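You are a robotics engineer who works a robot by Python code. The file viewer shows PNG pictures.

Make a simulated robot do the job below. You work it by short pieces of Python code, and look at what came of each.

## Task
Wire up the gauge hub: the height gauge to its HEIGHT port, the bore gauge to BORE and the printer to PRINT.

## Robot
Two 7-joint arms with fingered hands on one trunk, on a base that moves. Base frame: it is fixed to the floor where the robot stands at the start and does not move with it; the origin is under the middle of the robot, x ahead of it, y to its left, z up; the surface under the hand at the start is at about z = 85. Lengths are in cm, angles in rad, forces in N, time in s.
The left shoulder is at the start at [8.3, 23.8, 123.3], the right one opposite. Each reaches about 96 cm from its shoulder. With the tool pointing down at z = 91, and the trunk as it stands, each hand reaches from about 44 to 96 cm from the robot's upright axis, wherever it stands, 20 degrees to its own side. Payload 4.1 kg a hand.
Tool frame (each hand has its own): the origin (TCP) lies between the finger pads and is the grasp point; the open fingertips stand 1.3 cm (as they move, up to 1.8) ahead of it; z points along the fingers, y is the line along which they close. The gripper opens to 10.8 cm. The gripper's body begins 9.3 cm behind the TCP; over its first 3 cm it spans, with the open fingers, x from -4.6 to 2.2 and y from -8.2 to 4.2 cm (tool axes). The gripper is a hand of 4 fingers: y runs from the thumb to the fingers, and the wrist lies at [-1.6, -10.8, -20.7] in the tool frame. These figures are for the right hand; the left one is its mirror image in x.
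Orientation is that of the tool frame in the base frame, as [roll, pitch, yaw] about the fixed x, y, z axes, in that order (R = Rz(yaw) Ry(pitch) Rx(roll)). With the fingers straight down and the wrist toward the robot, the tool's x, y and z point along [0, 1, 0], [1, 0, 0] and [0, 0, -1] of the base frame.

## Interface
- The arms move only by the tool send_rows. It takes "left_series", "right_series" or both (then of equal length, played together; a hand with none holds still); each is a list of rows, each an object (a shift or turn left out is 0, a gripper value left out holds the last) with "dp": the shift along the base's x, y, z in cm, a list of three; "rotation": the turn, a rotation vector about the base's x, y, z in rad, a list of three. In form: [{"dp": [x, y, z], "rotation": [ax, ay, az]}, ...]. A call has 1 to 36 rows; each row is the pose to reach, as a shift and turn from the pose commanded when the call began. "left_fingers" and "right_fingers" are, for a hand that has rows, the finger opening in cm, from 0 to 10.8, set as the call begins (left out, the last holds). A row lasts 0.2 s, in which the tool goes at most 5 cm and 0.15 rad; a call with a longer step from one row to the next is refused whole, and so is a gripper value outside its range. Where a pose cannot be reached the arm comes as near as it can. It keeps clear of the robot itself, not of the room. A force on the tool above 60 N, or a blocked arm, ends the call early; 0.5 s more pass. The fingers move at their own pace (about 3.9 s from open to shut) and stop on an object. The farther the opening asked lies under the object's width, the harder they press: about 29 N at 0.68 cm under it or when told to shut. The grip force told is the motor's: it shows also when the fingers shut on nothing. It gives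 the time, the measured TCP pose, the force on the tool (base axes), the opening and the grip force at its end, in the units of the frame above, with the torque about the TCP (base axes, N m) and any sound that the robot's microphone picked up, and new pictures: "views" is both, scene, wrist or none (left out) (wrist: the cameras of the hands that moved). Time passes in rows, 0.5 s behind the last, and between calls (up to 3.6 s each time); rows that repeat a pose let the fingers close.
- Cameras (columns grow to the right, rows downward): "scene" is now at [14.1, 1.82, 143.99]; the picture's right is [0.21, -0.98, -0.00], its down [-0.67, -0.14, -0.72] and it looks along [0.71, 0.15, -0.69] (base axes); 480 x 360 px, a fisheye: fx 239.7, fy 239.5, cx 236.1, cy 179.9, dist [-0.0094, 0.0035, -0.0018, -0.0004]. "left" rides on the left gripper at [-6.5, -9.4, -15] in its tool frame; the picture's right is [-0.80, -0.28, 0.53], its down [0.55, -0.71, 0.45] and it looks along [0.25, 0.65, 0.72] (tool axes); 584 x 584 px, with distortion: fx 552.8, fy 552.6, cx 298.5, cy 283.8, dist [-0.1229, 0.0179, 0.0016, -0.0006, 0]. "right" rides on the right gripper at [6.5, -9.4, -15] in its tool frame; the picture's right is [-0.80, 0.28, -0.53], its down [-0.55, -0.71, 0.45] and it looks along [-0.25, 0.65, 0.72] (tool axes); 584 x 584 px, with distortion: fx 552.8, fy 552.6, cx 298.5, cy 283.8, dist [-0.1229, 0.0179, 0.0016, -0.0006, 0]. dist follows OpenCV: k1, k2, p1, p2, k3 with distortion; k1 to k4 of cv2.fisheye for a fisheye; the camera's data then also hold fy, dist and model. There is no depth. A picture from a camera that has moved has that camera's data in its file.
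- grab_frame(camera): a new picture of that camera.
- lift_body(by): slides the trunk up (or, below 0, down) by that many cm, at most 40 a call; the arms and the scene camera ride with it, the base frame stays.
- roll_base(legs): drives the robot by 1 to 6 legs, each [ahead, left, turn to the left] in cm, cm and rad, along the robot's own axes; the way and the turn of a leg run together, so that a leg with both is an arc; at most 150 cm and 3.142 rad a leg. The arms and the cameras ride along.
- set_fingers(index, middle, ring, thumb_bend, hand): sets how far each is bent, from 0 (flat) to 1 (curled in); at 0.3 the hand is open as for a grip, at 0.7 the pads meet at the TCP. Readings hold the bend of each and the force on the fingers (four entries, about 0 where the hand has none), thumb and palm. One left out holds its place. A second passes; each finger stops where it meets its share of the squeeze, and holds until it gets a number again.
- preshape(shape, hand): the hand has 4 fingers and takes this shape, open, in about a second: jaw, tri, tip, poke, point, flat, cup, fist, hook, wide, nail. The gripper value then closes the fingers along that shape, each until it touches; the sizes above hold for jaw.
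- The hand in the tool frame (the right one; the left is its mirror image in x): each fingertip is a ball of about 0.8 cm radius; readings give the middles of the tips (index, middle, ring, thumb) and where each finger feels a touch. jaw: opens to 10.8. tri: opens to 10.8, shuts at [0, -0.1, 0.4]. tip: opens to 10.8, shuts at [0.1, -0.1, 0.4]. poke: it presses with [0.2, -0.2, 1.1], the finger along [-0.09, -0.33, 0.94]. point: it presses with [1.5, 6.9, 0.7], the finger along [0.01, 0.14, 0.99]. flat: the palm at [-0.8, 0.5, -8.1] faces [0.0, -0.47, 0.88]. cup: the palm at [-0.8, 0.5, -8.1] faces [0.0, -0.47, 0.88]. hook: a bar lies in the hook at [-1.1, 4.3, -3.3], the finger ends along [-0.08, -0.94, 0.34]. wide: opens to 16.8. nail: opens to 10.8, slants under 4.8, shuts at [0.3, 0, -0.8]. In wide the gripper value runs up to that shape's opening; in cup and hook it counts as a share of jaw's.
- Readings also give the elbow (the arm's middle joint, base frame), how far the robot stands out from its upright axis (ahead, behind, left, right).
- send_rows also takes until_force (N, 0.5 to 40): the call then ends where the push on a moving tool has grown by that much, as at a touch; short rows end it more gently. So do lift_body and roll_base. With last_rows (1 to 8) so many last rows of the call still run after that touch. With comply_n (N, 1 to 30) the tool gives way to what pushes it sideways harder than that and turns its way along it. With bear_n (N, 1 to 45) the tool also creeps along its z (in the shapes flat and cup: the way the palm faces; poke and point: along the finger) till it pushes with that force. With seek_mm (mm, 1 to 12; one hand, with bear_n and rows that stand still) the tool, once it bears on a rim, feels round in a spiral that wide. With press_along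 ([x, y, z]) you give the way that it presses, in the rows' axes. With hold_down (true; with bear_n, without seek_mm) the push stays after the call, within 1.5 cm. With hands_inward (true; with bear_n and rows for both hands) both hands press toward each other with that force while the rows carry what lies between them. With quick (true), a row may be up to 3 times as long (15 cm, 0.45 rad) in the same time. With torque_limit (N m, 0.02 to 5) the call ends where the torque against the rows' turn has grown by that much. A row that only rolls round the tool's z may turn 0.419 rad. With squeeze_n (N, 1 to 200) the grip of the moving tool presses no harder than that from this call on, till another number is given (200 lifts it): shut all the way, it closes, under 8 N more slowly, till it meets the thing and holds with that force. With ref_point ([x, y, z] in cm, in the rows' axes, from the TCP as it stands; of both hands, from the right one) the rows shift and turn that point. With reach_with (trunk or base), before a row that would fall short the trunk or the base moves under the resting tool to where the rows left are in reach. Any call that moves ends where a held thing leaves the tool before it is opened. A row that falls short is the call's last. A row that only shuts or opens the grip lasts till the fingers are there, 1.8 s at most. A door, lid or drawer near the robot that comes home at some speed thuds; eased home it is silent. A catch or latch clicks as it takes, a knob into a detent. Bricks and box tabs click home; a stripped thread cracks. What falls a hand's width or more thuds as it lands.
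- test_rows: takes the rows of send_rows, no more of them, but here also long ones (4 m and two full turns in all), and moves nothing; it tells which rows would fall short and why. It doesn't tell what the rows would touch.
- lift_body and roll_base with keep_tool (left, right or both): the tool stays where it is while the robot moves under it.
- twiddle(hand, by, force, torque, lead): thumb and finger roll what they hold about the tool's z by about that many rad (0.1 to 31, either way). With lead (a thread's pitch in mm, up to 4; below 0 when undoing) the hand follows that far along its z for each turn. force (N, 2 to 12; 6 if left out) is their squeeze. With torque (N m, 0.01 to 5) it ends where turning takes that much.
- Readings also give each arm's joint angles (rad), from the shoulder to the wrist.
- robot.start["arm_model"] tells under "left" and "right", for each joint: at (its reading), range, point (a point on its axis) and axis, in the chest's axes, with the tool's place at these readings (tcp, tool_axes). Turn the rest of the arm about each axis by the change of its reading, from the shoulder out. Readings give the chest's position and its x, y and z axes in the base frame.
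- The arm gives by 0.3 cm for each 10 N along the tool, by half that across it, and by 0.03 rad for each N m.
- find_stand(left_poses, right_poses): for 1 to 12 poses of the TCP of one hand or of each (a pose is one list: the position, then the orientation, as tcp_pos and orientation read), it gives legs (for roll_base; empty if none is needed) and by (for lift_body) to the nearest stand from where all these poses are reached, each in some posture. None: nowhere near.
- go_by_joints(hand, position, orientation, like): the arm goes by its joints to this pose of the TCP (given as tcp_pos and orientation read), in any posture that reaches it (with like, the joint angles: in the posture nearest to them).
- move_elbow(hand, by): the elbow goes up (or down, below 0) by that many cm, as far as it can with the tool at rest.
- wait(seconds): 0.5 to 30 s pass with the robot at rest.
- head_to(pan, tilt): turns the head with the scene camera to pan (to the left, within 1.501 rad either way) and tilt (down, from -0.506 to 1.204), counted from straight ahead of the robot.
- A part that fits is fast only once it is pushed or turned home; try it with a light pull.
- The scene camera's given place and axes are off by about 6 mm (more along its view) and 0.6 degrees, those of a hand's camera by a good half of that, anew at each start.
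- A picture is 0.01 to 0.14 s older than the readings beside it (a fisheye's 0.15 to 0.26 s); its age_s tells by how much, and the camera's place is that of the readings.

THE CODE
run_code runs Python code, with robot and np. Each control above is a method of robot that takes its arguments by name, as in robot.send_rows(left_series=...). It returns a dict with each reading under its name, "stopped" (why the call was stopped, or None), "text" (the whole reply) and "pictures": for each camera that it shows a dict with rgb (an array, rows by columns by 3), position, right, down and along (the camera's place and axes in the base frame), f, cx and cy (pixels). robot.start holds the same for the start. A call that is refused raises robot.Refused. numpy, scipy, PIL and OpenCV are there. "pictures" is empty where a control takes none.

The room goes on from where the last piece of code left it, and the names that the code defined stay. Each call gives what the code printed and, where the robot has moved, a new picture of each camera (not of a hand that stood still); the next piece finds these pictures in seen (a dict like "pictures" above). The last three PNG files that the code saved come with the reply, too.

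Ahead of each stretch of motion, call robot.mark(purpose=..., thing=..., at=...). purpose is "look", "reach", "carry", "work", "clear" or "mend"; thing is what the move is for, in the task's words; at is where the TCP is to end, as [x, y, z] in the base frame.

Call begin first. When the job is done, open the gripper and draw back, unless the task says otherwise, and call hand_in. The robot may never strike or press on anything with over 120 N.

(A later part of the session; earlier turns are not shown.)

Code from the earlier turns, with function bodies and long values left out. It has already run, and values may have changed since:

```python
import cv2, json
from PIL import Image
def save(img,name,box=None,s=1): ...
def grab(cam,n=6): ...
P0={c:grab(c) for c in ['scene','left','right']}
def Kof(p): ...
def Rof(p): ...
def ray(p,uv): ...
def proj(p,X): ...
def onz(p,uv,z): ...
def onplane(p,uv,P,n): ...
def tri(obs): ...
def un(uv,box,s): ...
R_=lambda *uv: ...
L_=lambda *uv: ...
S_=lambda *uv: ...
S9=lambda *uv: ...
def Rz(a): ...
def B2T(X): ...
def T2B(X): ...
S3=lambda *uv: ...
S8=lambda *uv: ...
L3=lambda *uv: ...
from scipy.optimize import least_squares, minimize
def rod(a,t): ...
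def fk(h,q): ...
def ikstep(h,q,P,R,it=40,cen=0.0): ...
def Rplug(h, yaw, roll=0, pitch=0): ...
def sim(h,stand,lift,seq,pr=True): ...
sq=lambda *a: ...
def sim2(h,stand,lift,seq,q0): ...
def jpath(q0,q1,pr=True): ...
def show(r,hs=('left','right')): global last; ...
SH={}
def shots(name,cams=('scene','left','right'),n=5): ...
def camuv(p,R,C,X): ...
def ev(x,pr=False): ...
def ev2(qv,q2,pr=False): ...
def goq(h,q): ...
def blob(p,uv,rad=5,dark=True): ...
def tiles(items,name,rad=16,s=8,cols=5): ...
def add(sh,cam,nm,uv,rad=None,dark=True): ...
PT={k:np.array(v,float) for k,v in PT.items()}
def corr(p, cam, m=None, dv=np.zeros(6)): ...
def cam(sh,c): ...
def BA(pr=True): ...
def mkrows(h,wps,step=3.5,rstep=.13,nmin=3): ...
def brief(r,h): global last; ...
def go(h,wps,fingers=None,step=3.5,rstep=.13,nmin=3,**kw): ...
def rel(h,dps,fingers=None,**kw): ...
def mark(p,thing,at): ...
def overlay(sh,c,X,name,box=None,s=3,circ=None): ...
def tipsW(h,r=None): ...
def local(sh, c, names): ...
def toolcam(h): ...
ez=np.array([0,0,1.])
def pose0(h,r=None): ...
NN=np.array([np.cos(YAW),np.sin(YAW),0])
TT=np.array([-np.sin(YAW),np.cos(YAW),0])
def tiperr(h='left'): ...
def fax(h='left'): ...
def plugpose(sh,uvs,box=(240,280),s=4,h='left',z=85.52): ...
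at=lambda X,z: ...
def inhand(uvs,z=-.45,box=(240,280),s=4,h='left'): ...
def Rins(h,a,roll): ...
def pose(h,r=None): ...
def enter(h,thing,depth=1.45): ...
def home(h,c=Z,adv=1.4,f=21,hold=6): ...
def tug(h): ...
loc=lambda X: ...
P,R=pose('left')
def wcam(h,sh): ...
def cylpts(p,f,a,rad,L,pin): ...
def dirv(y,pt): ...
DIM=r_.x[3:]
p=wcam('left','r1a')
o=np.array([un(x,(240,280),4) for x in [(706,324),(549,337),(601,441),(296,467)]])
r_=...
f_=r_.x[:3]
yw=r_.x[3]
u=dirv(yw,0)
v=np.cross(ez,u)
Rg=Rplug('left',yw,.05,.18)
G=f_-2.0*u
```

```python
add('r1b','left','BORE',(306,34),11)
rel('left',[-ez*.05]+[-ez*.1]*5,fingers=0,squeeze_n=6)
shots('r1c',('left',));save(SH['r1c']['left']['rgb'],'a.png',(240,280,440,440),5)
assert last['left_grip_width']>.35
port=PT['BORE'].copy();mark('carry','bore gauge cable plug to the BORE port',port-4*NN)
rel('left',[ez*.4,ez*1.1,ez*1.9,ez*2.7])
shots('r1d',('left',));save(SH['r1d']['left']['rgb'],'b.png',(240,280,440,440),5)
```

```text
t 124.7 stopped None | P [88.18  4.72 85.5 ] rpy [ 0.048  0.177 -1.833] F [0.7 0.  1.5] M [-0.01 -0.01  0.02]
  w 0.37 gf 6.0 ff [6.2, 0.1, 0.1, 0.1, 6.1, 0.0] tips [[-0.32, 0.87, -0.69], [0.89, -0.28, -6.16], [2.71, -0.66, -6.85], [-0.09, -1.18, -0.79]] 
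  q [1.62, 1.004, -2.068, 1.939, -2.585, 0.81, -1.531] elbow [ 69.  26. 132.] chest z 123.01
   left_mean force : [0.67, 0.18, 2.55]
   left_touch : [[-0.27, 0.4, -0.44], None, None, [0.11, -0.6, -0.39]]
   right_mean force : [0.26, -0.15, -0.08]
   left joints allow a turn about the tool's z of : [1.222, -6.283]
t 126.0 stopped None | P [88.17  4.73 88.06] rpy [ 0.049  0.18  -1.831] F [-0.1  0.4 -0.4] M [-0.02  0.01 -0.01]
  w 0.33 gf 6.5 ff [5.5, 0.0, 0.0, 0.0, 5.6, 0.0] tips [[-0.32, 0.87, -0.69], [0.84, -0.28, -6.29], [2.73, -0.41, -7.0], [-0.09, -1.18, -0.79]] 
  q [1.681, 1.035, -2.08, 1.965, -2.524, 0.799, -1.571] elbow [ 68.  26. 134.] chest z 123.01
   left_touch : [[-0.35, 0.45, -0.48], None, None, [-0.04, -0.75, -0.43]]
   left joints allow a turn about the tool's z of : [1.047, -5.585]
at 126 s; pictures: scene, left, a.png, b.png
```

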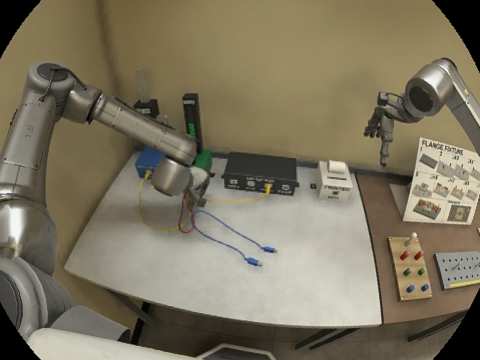

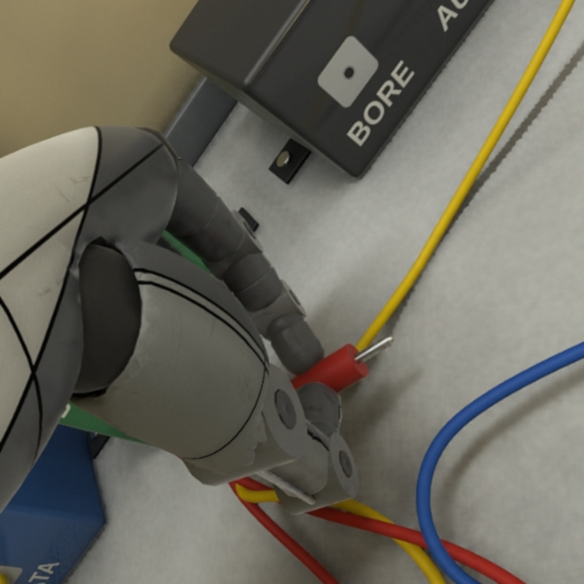

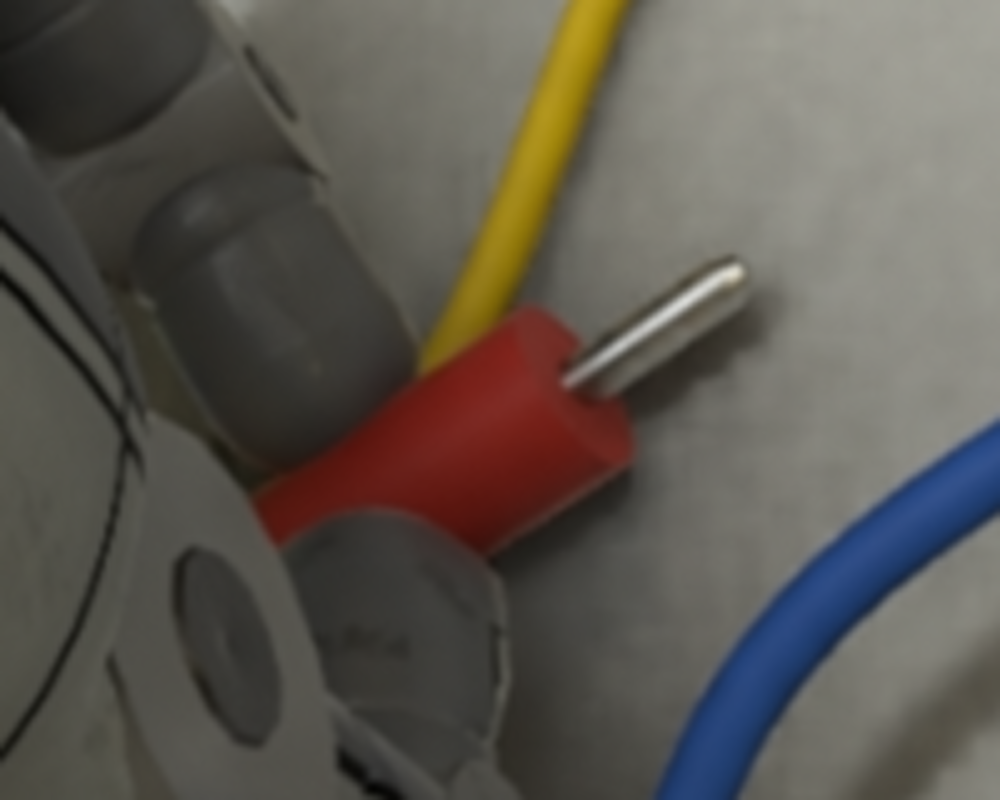

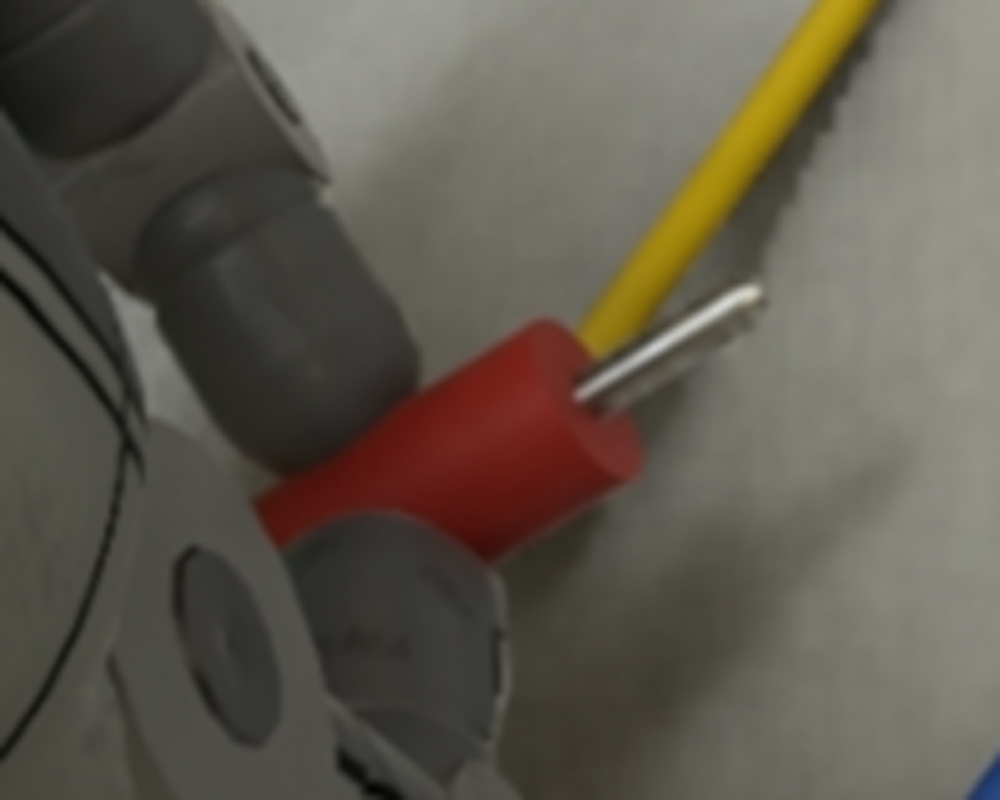

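```python
add('r1d','left','BORE',(349,72),10)
TIP,a=inhand([(768,296),(588,402)],z=-.3,s=5)
Rg=Rins('left',a,0);Pg=port-1.2*NN-Rg@TIP
go('left',[([88,-1.5,89.3],Rplug('left',-.55,0,.03)),(Pg-2*NN+[0,.5,.2],Rg),(Pg,Rg)],step=1.8,rstep=.11,squeeze_n=12)
e=tiperr();shots('bo1',('left','scene'),n=10)
save(SH['bo1']['left']['rgb']*1.6,'a.png',(280,310,410,420),9)
save(SH['bg1']['left']['rgb']*1.6,'c.png',(280,310,410,420),9)
save(SH['bo1']['scene']['rgb'],'b.png',(130,170,300,300),7)
```

```text
in hand [-3.294 -0.344 -0.3  ] [-1.947 -0.297 -0.3  ] [-0.999 -0.035  0.   ]
t 131.4 stopped None | P [91.98 -5.01 88.5 ] rpy [ 0.006 -0.004  0.057] F [0.4 0.6 0.3] M [0.   0.02 0.  ]
  w 0.2 gf 12.2 ff [12.5, 0.0, 0.0, 0.0, 12.0, 0.0] tips [[-0.32, 0.87, -0.69], [0.89, -0.32, -6.4], [2.73, -0.41, -7.0], [-0.09, -1.18, -0.79]] 
  q [1.515, 0.524, -1.719, 1.176, -1.716, 1.717, -0.522] elbow [ 76.  10. 124.] chest z 122.83
   left_touch : [[-0.13, 0.37, -0.33], None, None, [0.09, -0.55, -0.33]]
   left joints allow a turn about the tool's z of : [3.84, -3.665]
tip rel. port (in, left, up): [-1.36  0.02 -0.12]
at 132 s; pictures: scene, left, a.png, c.png, b.png
```

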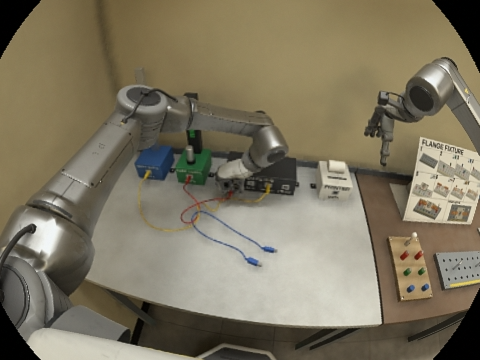

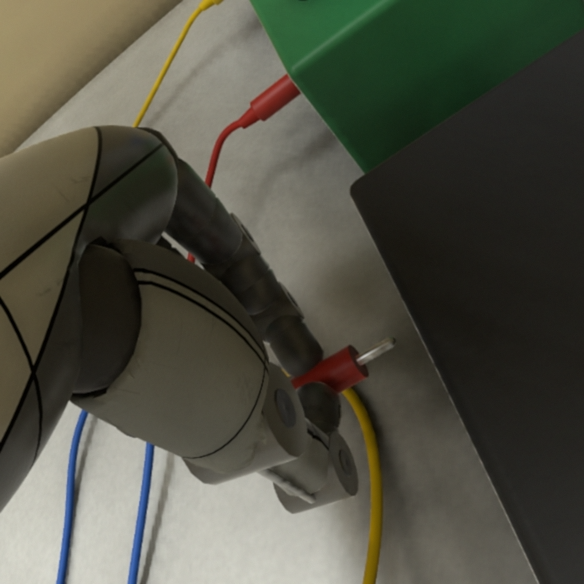

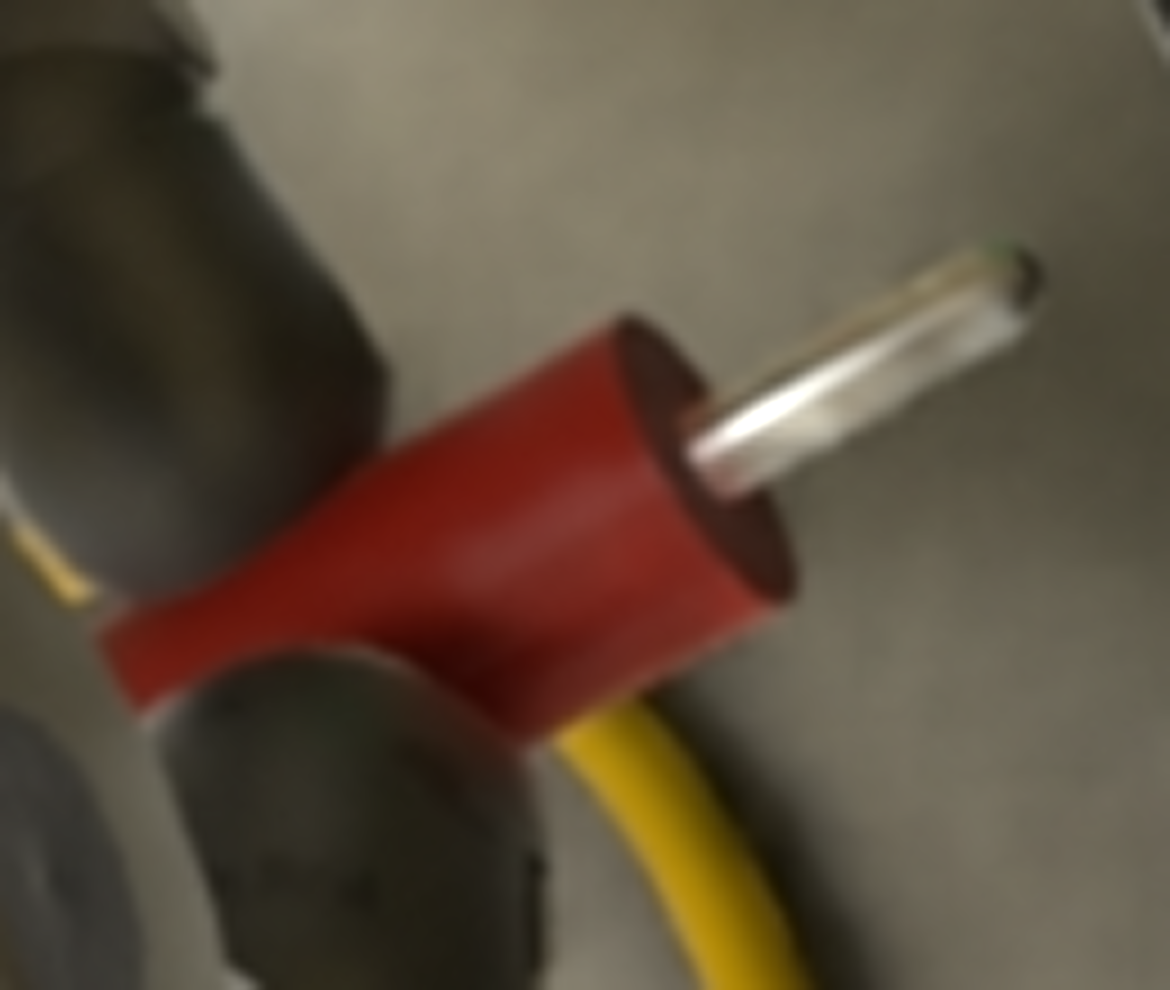

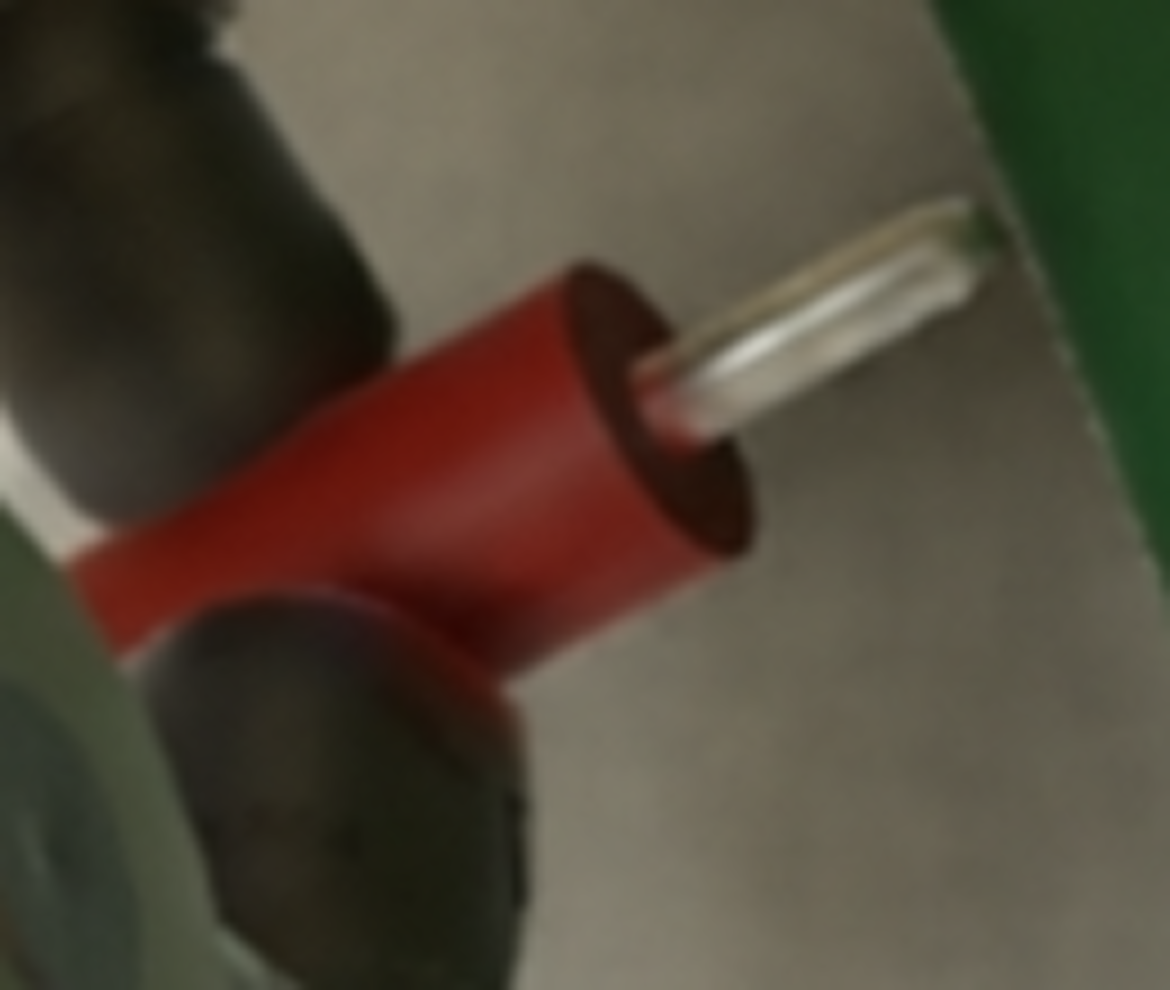

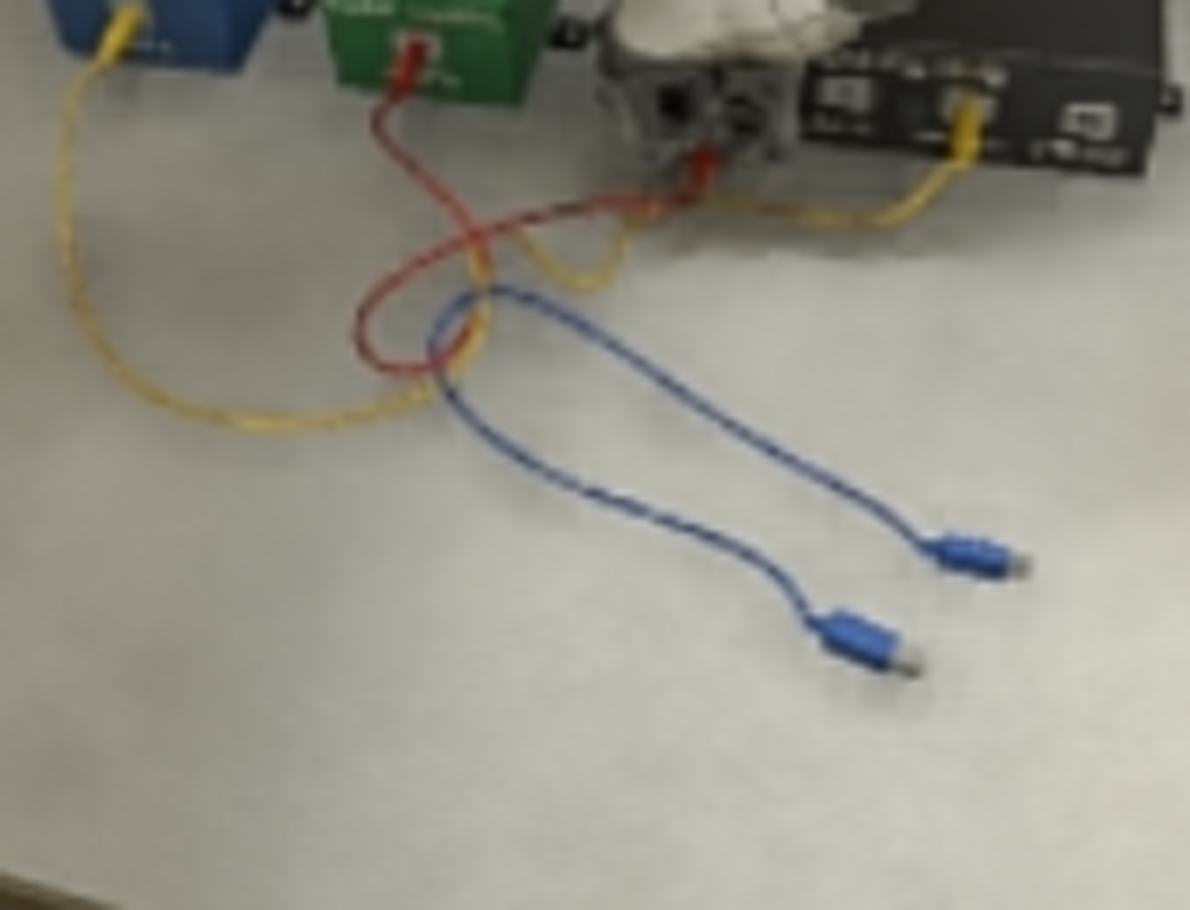

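```python
tc=toolcam('left')
def face_fit(sh,c0,tip):
    im=cv2.resize(SH[sh]['left']['rgb'][310:420,280:410],None,fx=9,fy=9,interpolation=cv2.INTER_CUBIC);g=cv2.GaussianBlur(im[...,0],(0,0),3)
    from scipy.ndimage import map_coordinates
    c0=np.array(c0,float);ax=np.array(tip)-c0;ax/=np.linalg.norm(ax);pp=np.array([-ax[1],ax[0]]);pts=[]
    for th in np.radians(np.r_[np.arange(32,150,6),np.arange(212,330,6)]):
        q=c0+ax*53*np.cos(th)+pp*165*np.sin(th);n=ax*np.cos(th)/53+pp*np.sin(th)/165;n/=np.linalg.norm(n);ss=np.arange(-20,21.)
        pr=map_coordinates(g,[(q[1]+n[1]*ss),(q[0]+n[0]*ss)],order=1);pts.append(q+n*ss[np.gradient(pr).argmax()])
    (cx,cy),(w,h),an=cv2.fitEllipse(np.array(pts,np.float32));print(sh,cx,cy,w,h,'tilt',np.degrees(np.arcsin(min(w,h)/max(w,h))));return (cx,cy),min(w,h)/max(w,h)
res={}
for sh,c0,tip,ym in [('bg1',(660,410),(1003,224),-.03),('bo1',(704,458),(1042,264),-.21)]:
    c,ratio=face_fit(sh,c0,tip);df=ray(tc,un(c,(280,310),9));dt=ray(tc,un(tip,(280,310),9))
    if sh=='bg1':
        t_,a=inhand([tip,c],box=(280,310),s=9);bias=-a@df-ratio;print('bias',bias)
    def f(x):
        F=tc['position']+df*x[0];T=tc['position']+dt*x[1];a=(T-F)/np.linalg.norm(T-F);return [-a@df-ratio-bias,(F+a*(-.2-F[0])/a[0])[1]-ym]
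    x=least_squares(f,[18,17.6]).x;F=tc['position']+df*x[0];T=tc['position']+dt*x[1];a=(T-F)/np.linalg.norm(T-F);print(x,T,F,a,np.linalg.norm(T-F),F+a*(-.2-F[0])/a[0])
```

```text
bg1 658.4953002929688 410.36993408203125 113.82308959960938 334.6527404785156 tilt 19.884367259135704
in hand [-3.324 -0.261 -0.45 ] [-1.92 -0.15 -0.45] [-0.997 -0.079  0.   ]
bias -0.05712145732443574
[17.701 17.356] [-3.329 -0.278 -0.477] [-1.928 -0.167 -0.477] [-0.997 -0.079  0.   ] 1.4058828852672591 [-0.2   -0.03  -0.477]
bo1 704.8114624023438 459.7632751464844 87.50230407714844 330.80267333984375 tilt 15.338142293240221
[17.948 17.711] [-3.308 -0.249 -0.074] [-1.912 -0.232 -0.14 ] [-0.999 -0.013  0.047] 1.3980133469589016 [-0.2   -0.21  -0.221]
at 132 s; pictures: none, as the robot has not moved
```

```python
TIP=np.array([-3.31,-.27,-.08]);a=np.array([-1,-.02,.04]);a/=np.linalg.norm(a);port=PT['BORE']+[0,0,.04]
Rg=Rins('left',a,0);P0_=port-Rg@TIP
mark('work','BORE port',P0_+1.4*NN)
go('left',[(P0_-.6*NN,Rg),(P0_-.3*NN,Rg),(P0_+1.45*NN,Rg)],step=.17,until_force=4)
tiperr();shots('bo2',('left',));overlay('bo2','left',[port],'a.png',(240,280,500,540),4)
```

```text
t 135.0 stopped stopped in row 15 (left hand): the force on the tool changed by as much as was asked; the commanded pose now lies on the row's line, as far along as the tool got | P [93.9  -4.99 88.92] rpy [-0.001 -0.034  0.046] F [2.2 0.8 0.4] M [ 0.02 -0.02  0.03]
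  w 0.27 gf 11.9 ff [12.5, 0.1, 0.1, 0.0, 11.8, 0.1] tips [[-0.36, 0.72, -0.67], [0.89, -0.32, -6.4], [2.73, -0.41, -7.0], [-0.26, -1.26, -0.85]] 
  q [1.524, 0.517, -1.719, 1.134, -1.738, 1.693, -0.552] elbow [ 75.  10. 124.] chest z 122.83
   left_touch : [[-0.05, 0.39, -0.4], None, None, [0.08, -0.61, -0.29]]
   left joints allow a turn about the tool's z of : [3.84, -3.665]
   stopped in row 15 (left hand) : the force on the tool changed by as much as was asked; the commanded pose now lies on the row's line, as far along as the tool got
tip rel. port (in, left, up): [0.56 0.03 0.14]
at 135 s; pictures: scene, left, a.png
```

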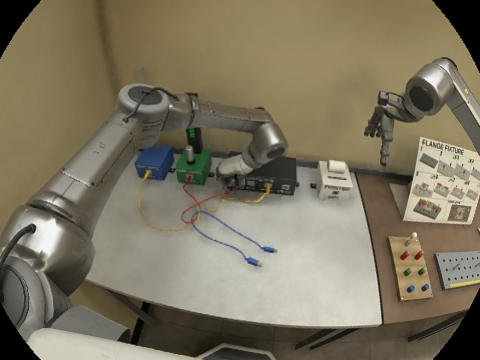

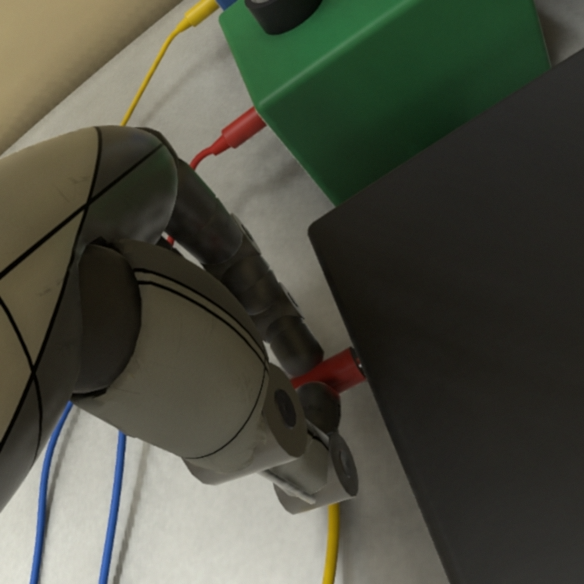

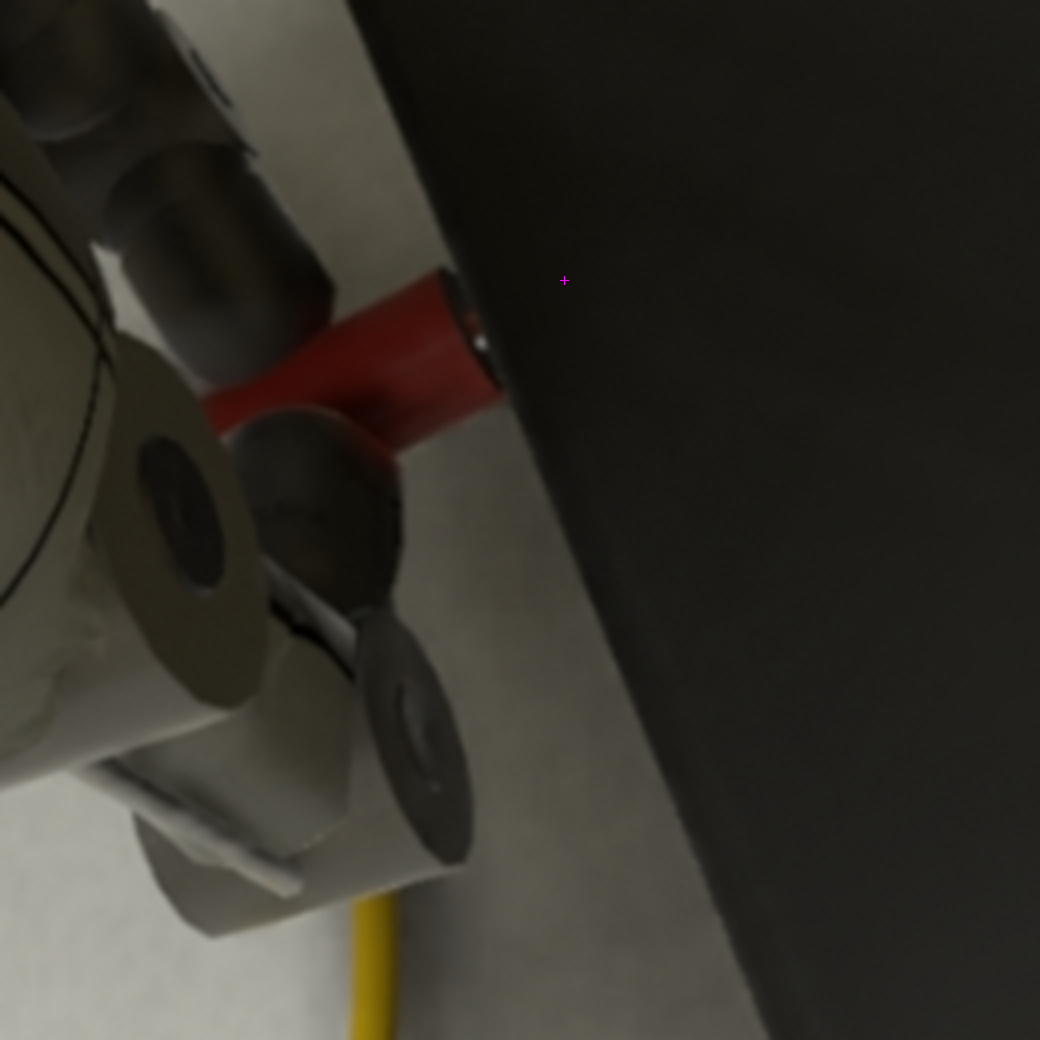

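```python
c=NN*1.55-ez*.05+TT*.03
rel('left',[c*x for x in np.linspace(0,1,9)[1:]]+[c]*5,bear_n=20,press_along=T2B(NN).tolist(),squeeze_n=23);tiperr()
if 'snap' in str(last.get('heard')) and not last['stopped']:print(tug('left'))
```

```text
t 138.1 stopped None | P [95.3  -5.06 88.88] rpy [-0.003 -0.03   0.042] F [-20.2   0.4   0.3] M [-0.03 -0.12  0.02]
  w 0.06 gf 23.2 ff [22.1, 0.0, 0.1, 0.1, 22.3, 0.1] tips [[-0.36, 0.72, -0.67], [0.89, -0.32, -6.4], [2.73, -0.41, -7.0], [-0.26, -1.26, -0.85]] 
  q [1.518, 0.487, -1.721, 1.049, -1.74, 1.686, -0.614] elbow [ 76.   8. 124.] chest z 122.9
   left_mean force : [-19.23, -4.25, 0.43]
   left_touch : [[-0.01, 0.4, -0.18], None, None, [0.17, -0.59, -0.18]]
   right_mean force : [0.01, -0.15, 0.06]
   left joints allow a turn about the tool's z of : [2.094, -3.84]
   heard : snap
tip rel. port (in, left, up): [ 1.96 -0.08  0.09]
t 139.2 stopped None | P [95.22 -5.   88.85] rpy [-0.003 -0.037  0.045] F [-1.4 -1.6  0.1] M [ 0.01 -0.13  0.03]
  w 0.09 gf 23.5 ff [22.5, 0.0, 0.0, 0.1, 24.0, 0.0] tips [[-0.36, 0.72, -0.67], [0.89, -0.32, -6.4], [2.73, -0.41, -7.0], [-0.26, -1.26, -0.85]] 
  q [1.522, 0.497, -1.719, 1.075, -1.742, 1.686, -0.592] elbow [ 75.   9. 124.] chest z 122.83
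   left_touch : [[0.05, 0.41, -0.32], None, None, [0.06, -0.59, -0.17]]
   left joints allow a turn about the tool's z of : [2.094, -3.84]
t 140.1 stopped None | P [95.06 -4.96 88.8 ] rpy [-0.002 -0.04   0.045] F [ 4.5 -0.7 -1. ] M [ 0.04 -0.06  0.03]
  w 0.11 gf 22.8 ff [24.0, 0.1, 0.1, 0.1, 24.8, 0.0] tips [[-0.36, 0.72, -0.67], [0.89, -0.32, -6.4], [2.73, -0.41, -7.0], [-0.26, -1.26, -0.85]] 
  q [1.522, 0.503, -1.719, 1.086, -1.742, 1.686, -0.585] elbow [ 76.   9. 124.] chest z 122.92
   left_touch : [[0.02, 0.39, -0.31], None, None, [0.08, -0.57, -0.28]]
   left joints allow a turn about the tool's z of : [2.094, -3.84]
tip rel. port (in, left, up): [1.73 0.04 0.04]
[ 4.447 -0.752 -1.   ]
at 140 s; pictures: scene, left
```

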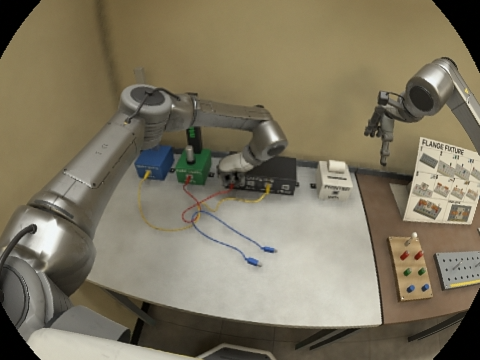

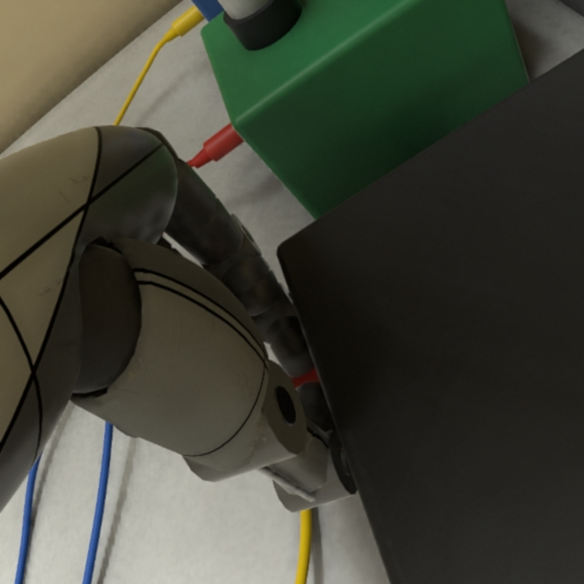

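```python
P,R=pose('left')
mark('clear','bore gauge cable plug',[83,15,101])
rel('left',[NN*.18]*3,fingers=2.3)
go('left',[(P+ez*2.8-NN*1.4,R),([83,15,101],Rplug('left',-.25))],step=3.2)
shots('park',('left','scene'))
def rect(p,c,w=1.6,h=1.1,s=130):
    a,b=np.meshgrid(np.arange(-w,w,1/s),np.arange(-h,h,1/s));X=c-a[...,None]*TT-b[...,None]*ez
    uv=proj(p,X.reshape(-1,3)).reshape(*a.shape,2).astype(np.float32);im=np.clip(cv2.remap(p['rgb'].astype(np.float32),uv[...,0],uv[...,1],cv2.INTER_CUBIC),0,255).astype(np.uint8)
    cv2.drawMarker(im,(int(w*s),int(h*s)),(255,0,0),cv2.MARKER_CROSS,10,1);return im
Image.fromarray(np.vstack([np.hstack([rect(cam(*v),PT[k]) for v in [('start','right'),('s1','right'),('via','left')]]) for k in ['PRINT','PR','HEIGHT']])).save('a.png')
save(SH['park']['scene']['rgb'],'b.png',(130,160,300,290),7)
save(P0['right']['rgb'],'c.png',(0,235,70,315),12)
```

```text
t 141.2 stopped None | P [95.09 -4.87 88.84] rpy [-0.004 -0.035  0.046] F [-0.8 -0.4  0.1] M [-0.02 -0.01  0.  ]
  w 2.04 gf 0.0 ff [0.0, 0.0, 0.0, 0.0, 0.0, 0.0] tips [[-0.17, 1.63, -0.75], [0.93, -0.41, -5.98], [2.73, -0.62, -6.69], [-0.02, -2.06, -0.96]] 
  q [1.522, 0.501, -1.719, 1.08, -1.74, 1.686, -0.592] elbow [ 75.   9. 124.] chest z 122.94
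   left_mean force : [-0.1, -0.47, 0.54]
   right_mean force : [0.15, 0.21, 0.44]
   left joints allow a turn about the tool's z of : [2.094, -3.84]
t 144.2 stopped None | P [ 83.18  15.07 101.01] rpy [-0.005 -0.002 -0.256] F [-0.4  0.4  0.6] M [-0.   -0.02  0.  ]
  w 2.28 gf 0.0 ff [0.0, 0.0, 0.0, 0.1, 0.0, 0.0] tips [[-0.21, 1.89, -0.76], [0.92, -0.35, -5.16], [2.66, -0.78, -5.98], [0.02, -1.95, -0.83]] 
  q [1.665, 1.239, -1.74, 1.911, -1.845, 1.66, -0.794] elbow [ 63.  31. 135.] chest z 122.87
   left joints allow a turn about the tool's z of : [1.571, -4.363]
at 144 s; pictures: scene, left, a.png, b.png, c.png
```

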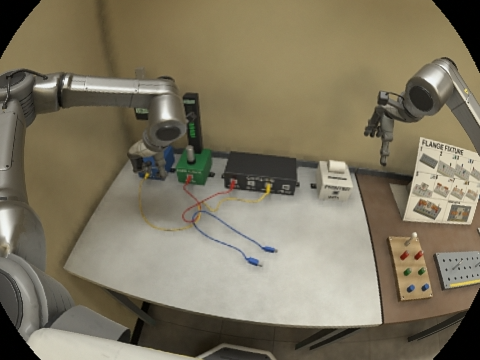

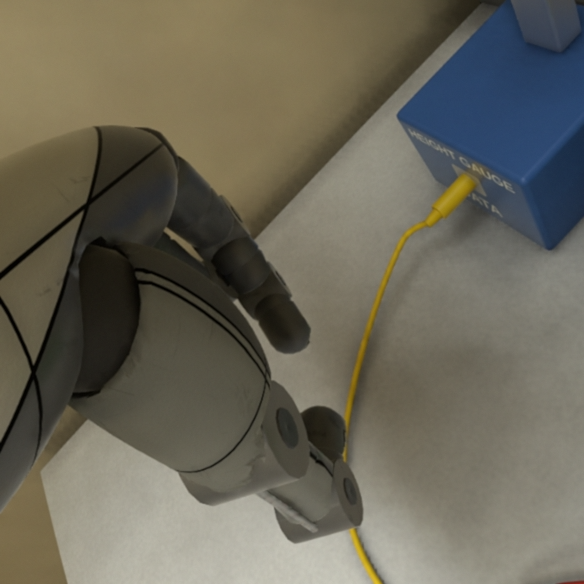

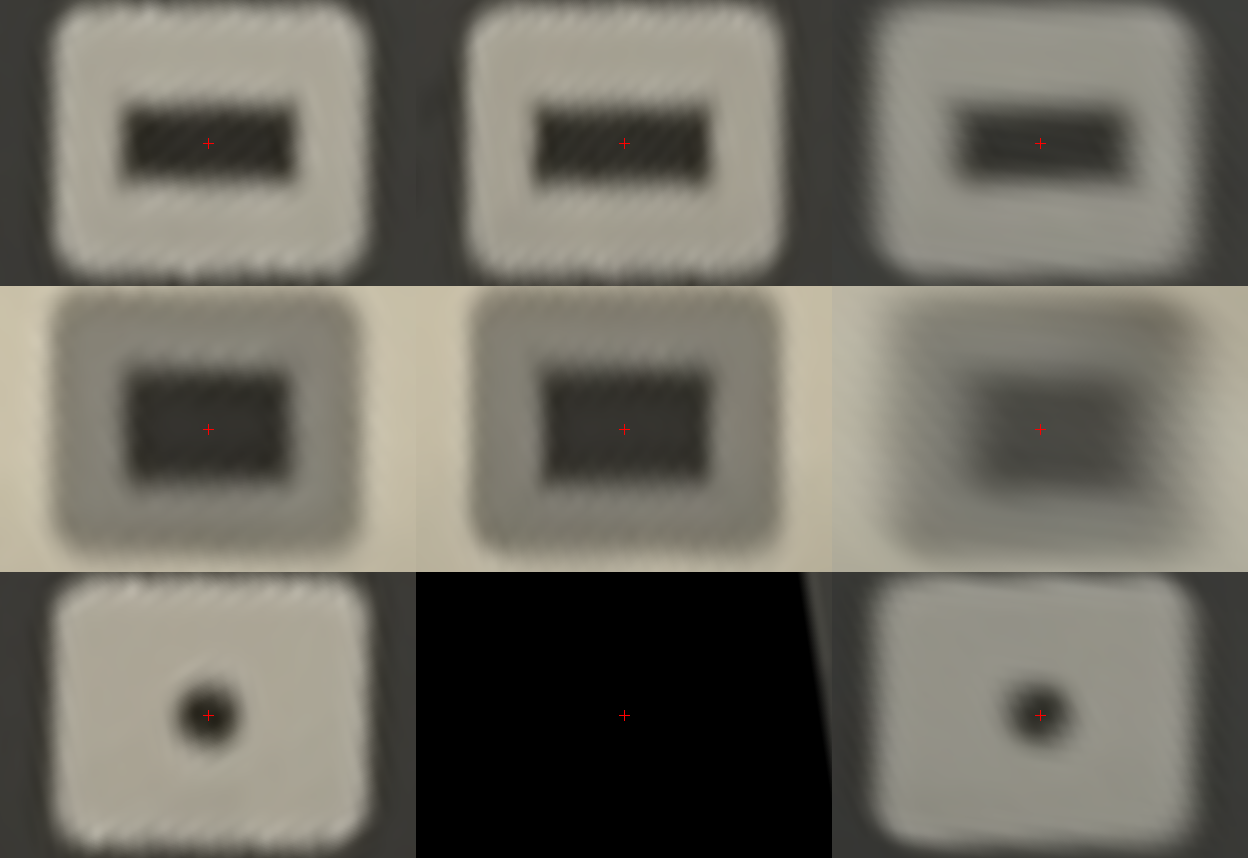

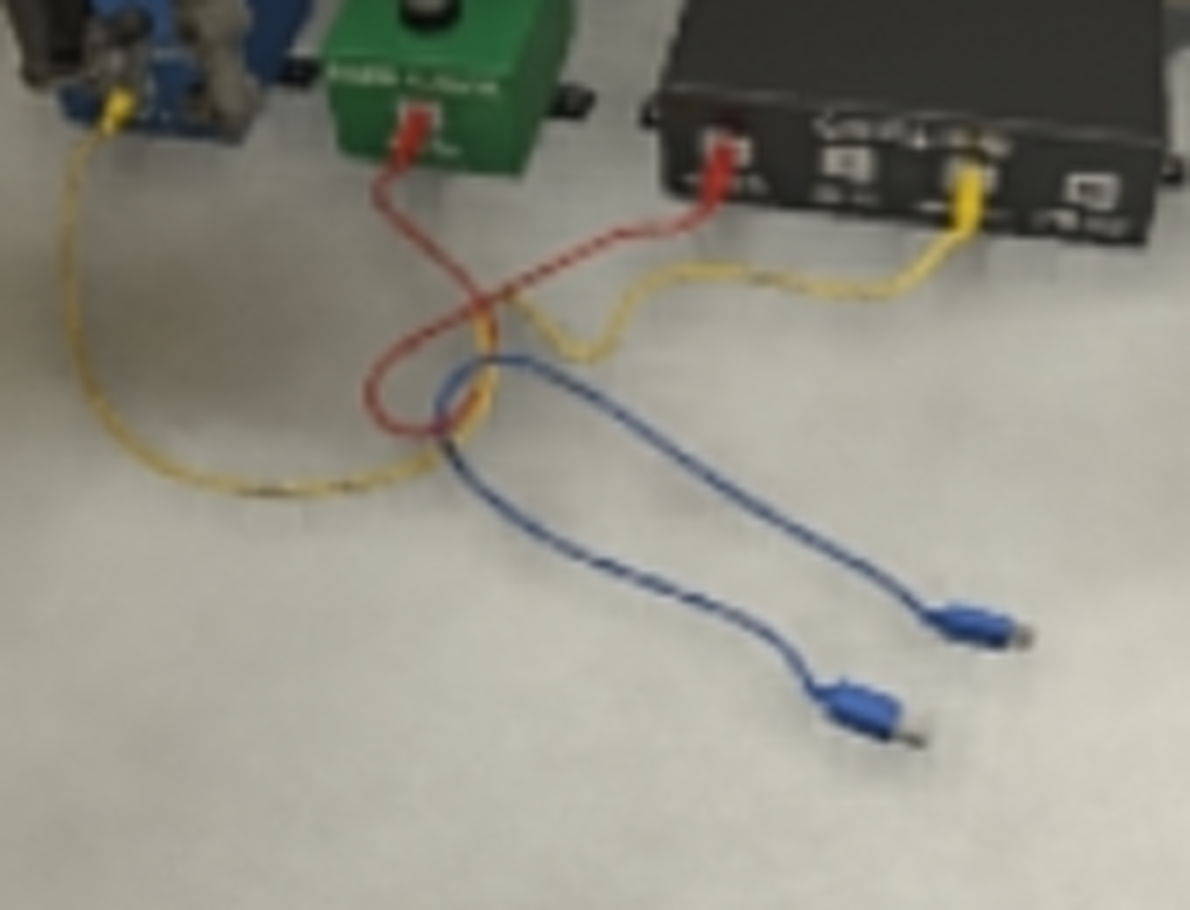

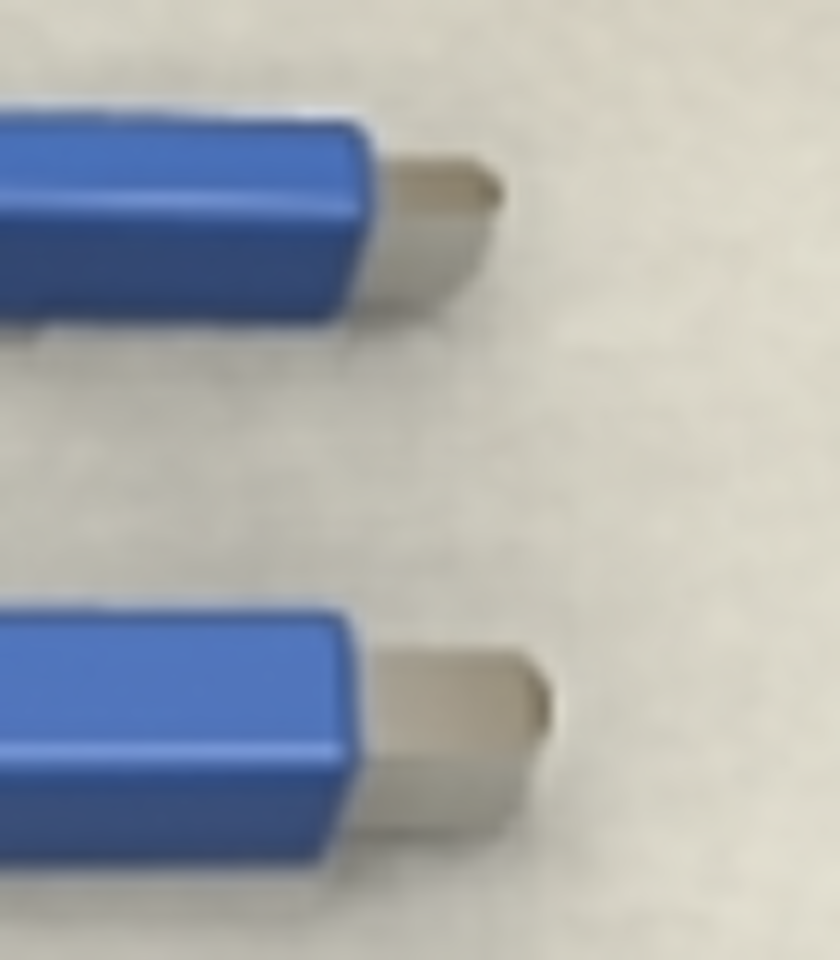

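```python
save(SH['he0']['left']['rgb'],'a.png',(130,504,290,584),8)
p=cam('park','scene')
for k,uv in dict(Ft=(1033,637),Fc=(978,627),Fb=(922,615),Nt=(925,743),Nc=(864,712),Nb=(812,690)).items():print(k,onz(p,un(uv,(130,160),7),85.78))
p=cam('start','right')
for k,uvs in dict(far=[(345,122),(360,210),(335,322)],near=[(335,610),(350,757),(320,865)]).items():
    for zt in [86.2,86.6,86.8]:print(k,zt,[onz(p,un(uv,(0,235),12),z).round(2) for uv,z in zip(uvs,[zt,zt,84.97])])
p=cam('park','scene')
cab={'r':[(398,172),(378,192),(420,240),(480,300),(495,340),(478,400),(440,430),(395,428),(370,390),(400,350),(480,305),(620,235),(680,228),(712,205)],
'b':[(922,615),(880,575),(760,510),(640,425),(560,375),(500,358),(455,380),(440,420),(480,490),(560,545),(680,595),(770,632),(812,690)]}
for k,v_ in cab.items():
    zz=np.full(len(v_),85.3)
    if k=='r':zz[[0,-1]]=88.9;zz[[1,-2]]=87.8;zz[[2,-3]]=86.3
    X=np.array([onz(p,un(uv,(130,160),7),z) for uv,z in zip(v_,zz)]);print(k,np.linalg.norm(np.diff(X,axis=0),axis=1).sum());print(X[:,:2].round(0).tolist())
save(SH['park']['scene']['rgb'],'b.png',(238,238,288,274),22)
```

```text
Ft [ 74.645 -21.746  85.78 ]
Fc [ 74.789 -19.508  85.78 ]
Fb [ 75.004 -17.222  85.78 ]
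Nt [ 69.31 -18.03  85.78]
Nc [ 70.284 -15.54   85.78 ]
Nb [ 70.914 -13.417  85.78 ]
far 86.2 [array([ 76.01, -22.9 ,  86.2 ]), array([ 75.39, -23.26,  86.2 ]), array([ 75.18, -23.35,  84.97])]
far 86.6 [array([ 75.77, -22.93,  86.6 ]), array([ 75.15, -23.29,  86.6 ]), array([ 75.18, -23.35,  84.97])]
far 86.8 [array([ 75.64, -22.95,  86.8 ]), array([ 75.03, -23.31,  86.8 ]), array([ 75.18, -23.35,  84.97])]
near 86.2 [array([ 72.36, -24.27,  86.2 ]), array([ 71.36, -24.77,  86.2 ]), array([ 71.13, -24.83,  84.97])]
near 86.6 [array([ 72.15, -24.29,  86.6 ]), array([ 71.16, -24.78,  86.6 ]), array([ 71.13, -24.83,  84.97])]
near 86.8 [array([ 72.04, -24.3 ,  86.8 ]), array([ 71.05, -24.79,  86.8 ]), array([ 71.13, -24.83,  84.97])]
r 41.70174124327654
[[92.0, 10.0], [92.0, 11.0], [91.0, 9.0], [88.0, 5.0], [86.0, 4.0], [83.0, 3.0], [81.0, 5.0], [80.0, 7.0], [82.0, 8.0], [85.0, 8.0], [88.0, 5.0], [93.0, -1.0], [92.0, -4.0], [93.0, -5.0]]
b 48.893992901725284
[[75.0, -17.0], [77.0, -15.0], [79.0, -10.0], [83.0, -4.0], [85.0, 0.0], [85.0, 3.0], [84.0, 5.0], [81.0, 5.0], [78.0, 2.0], [76.0, -2.0], [75.0, -7.0], [73.0, -11.0], [71.0, -13.0]]
at 144 s; pictures: a.png, b.png
```

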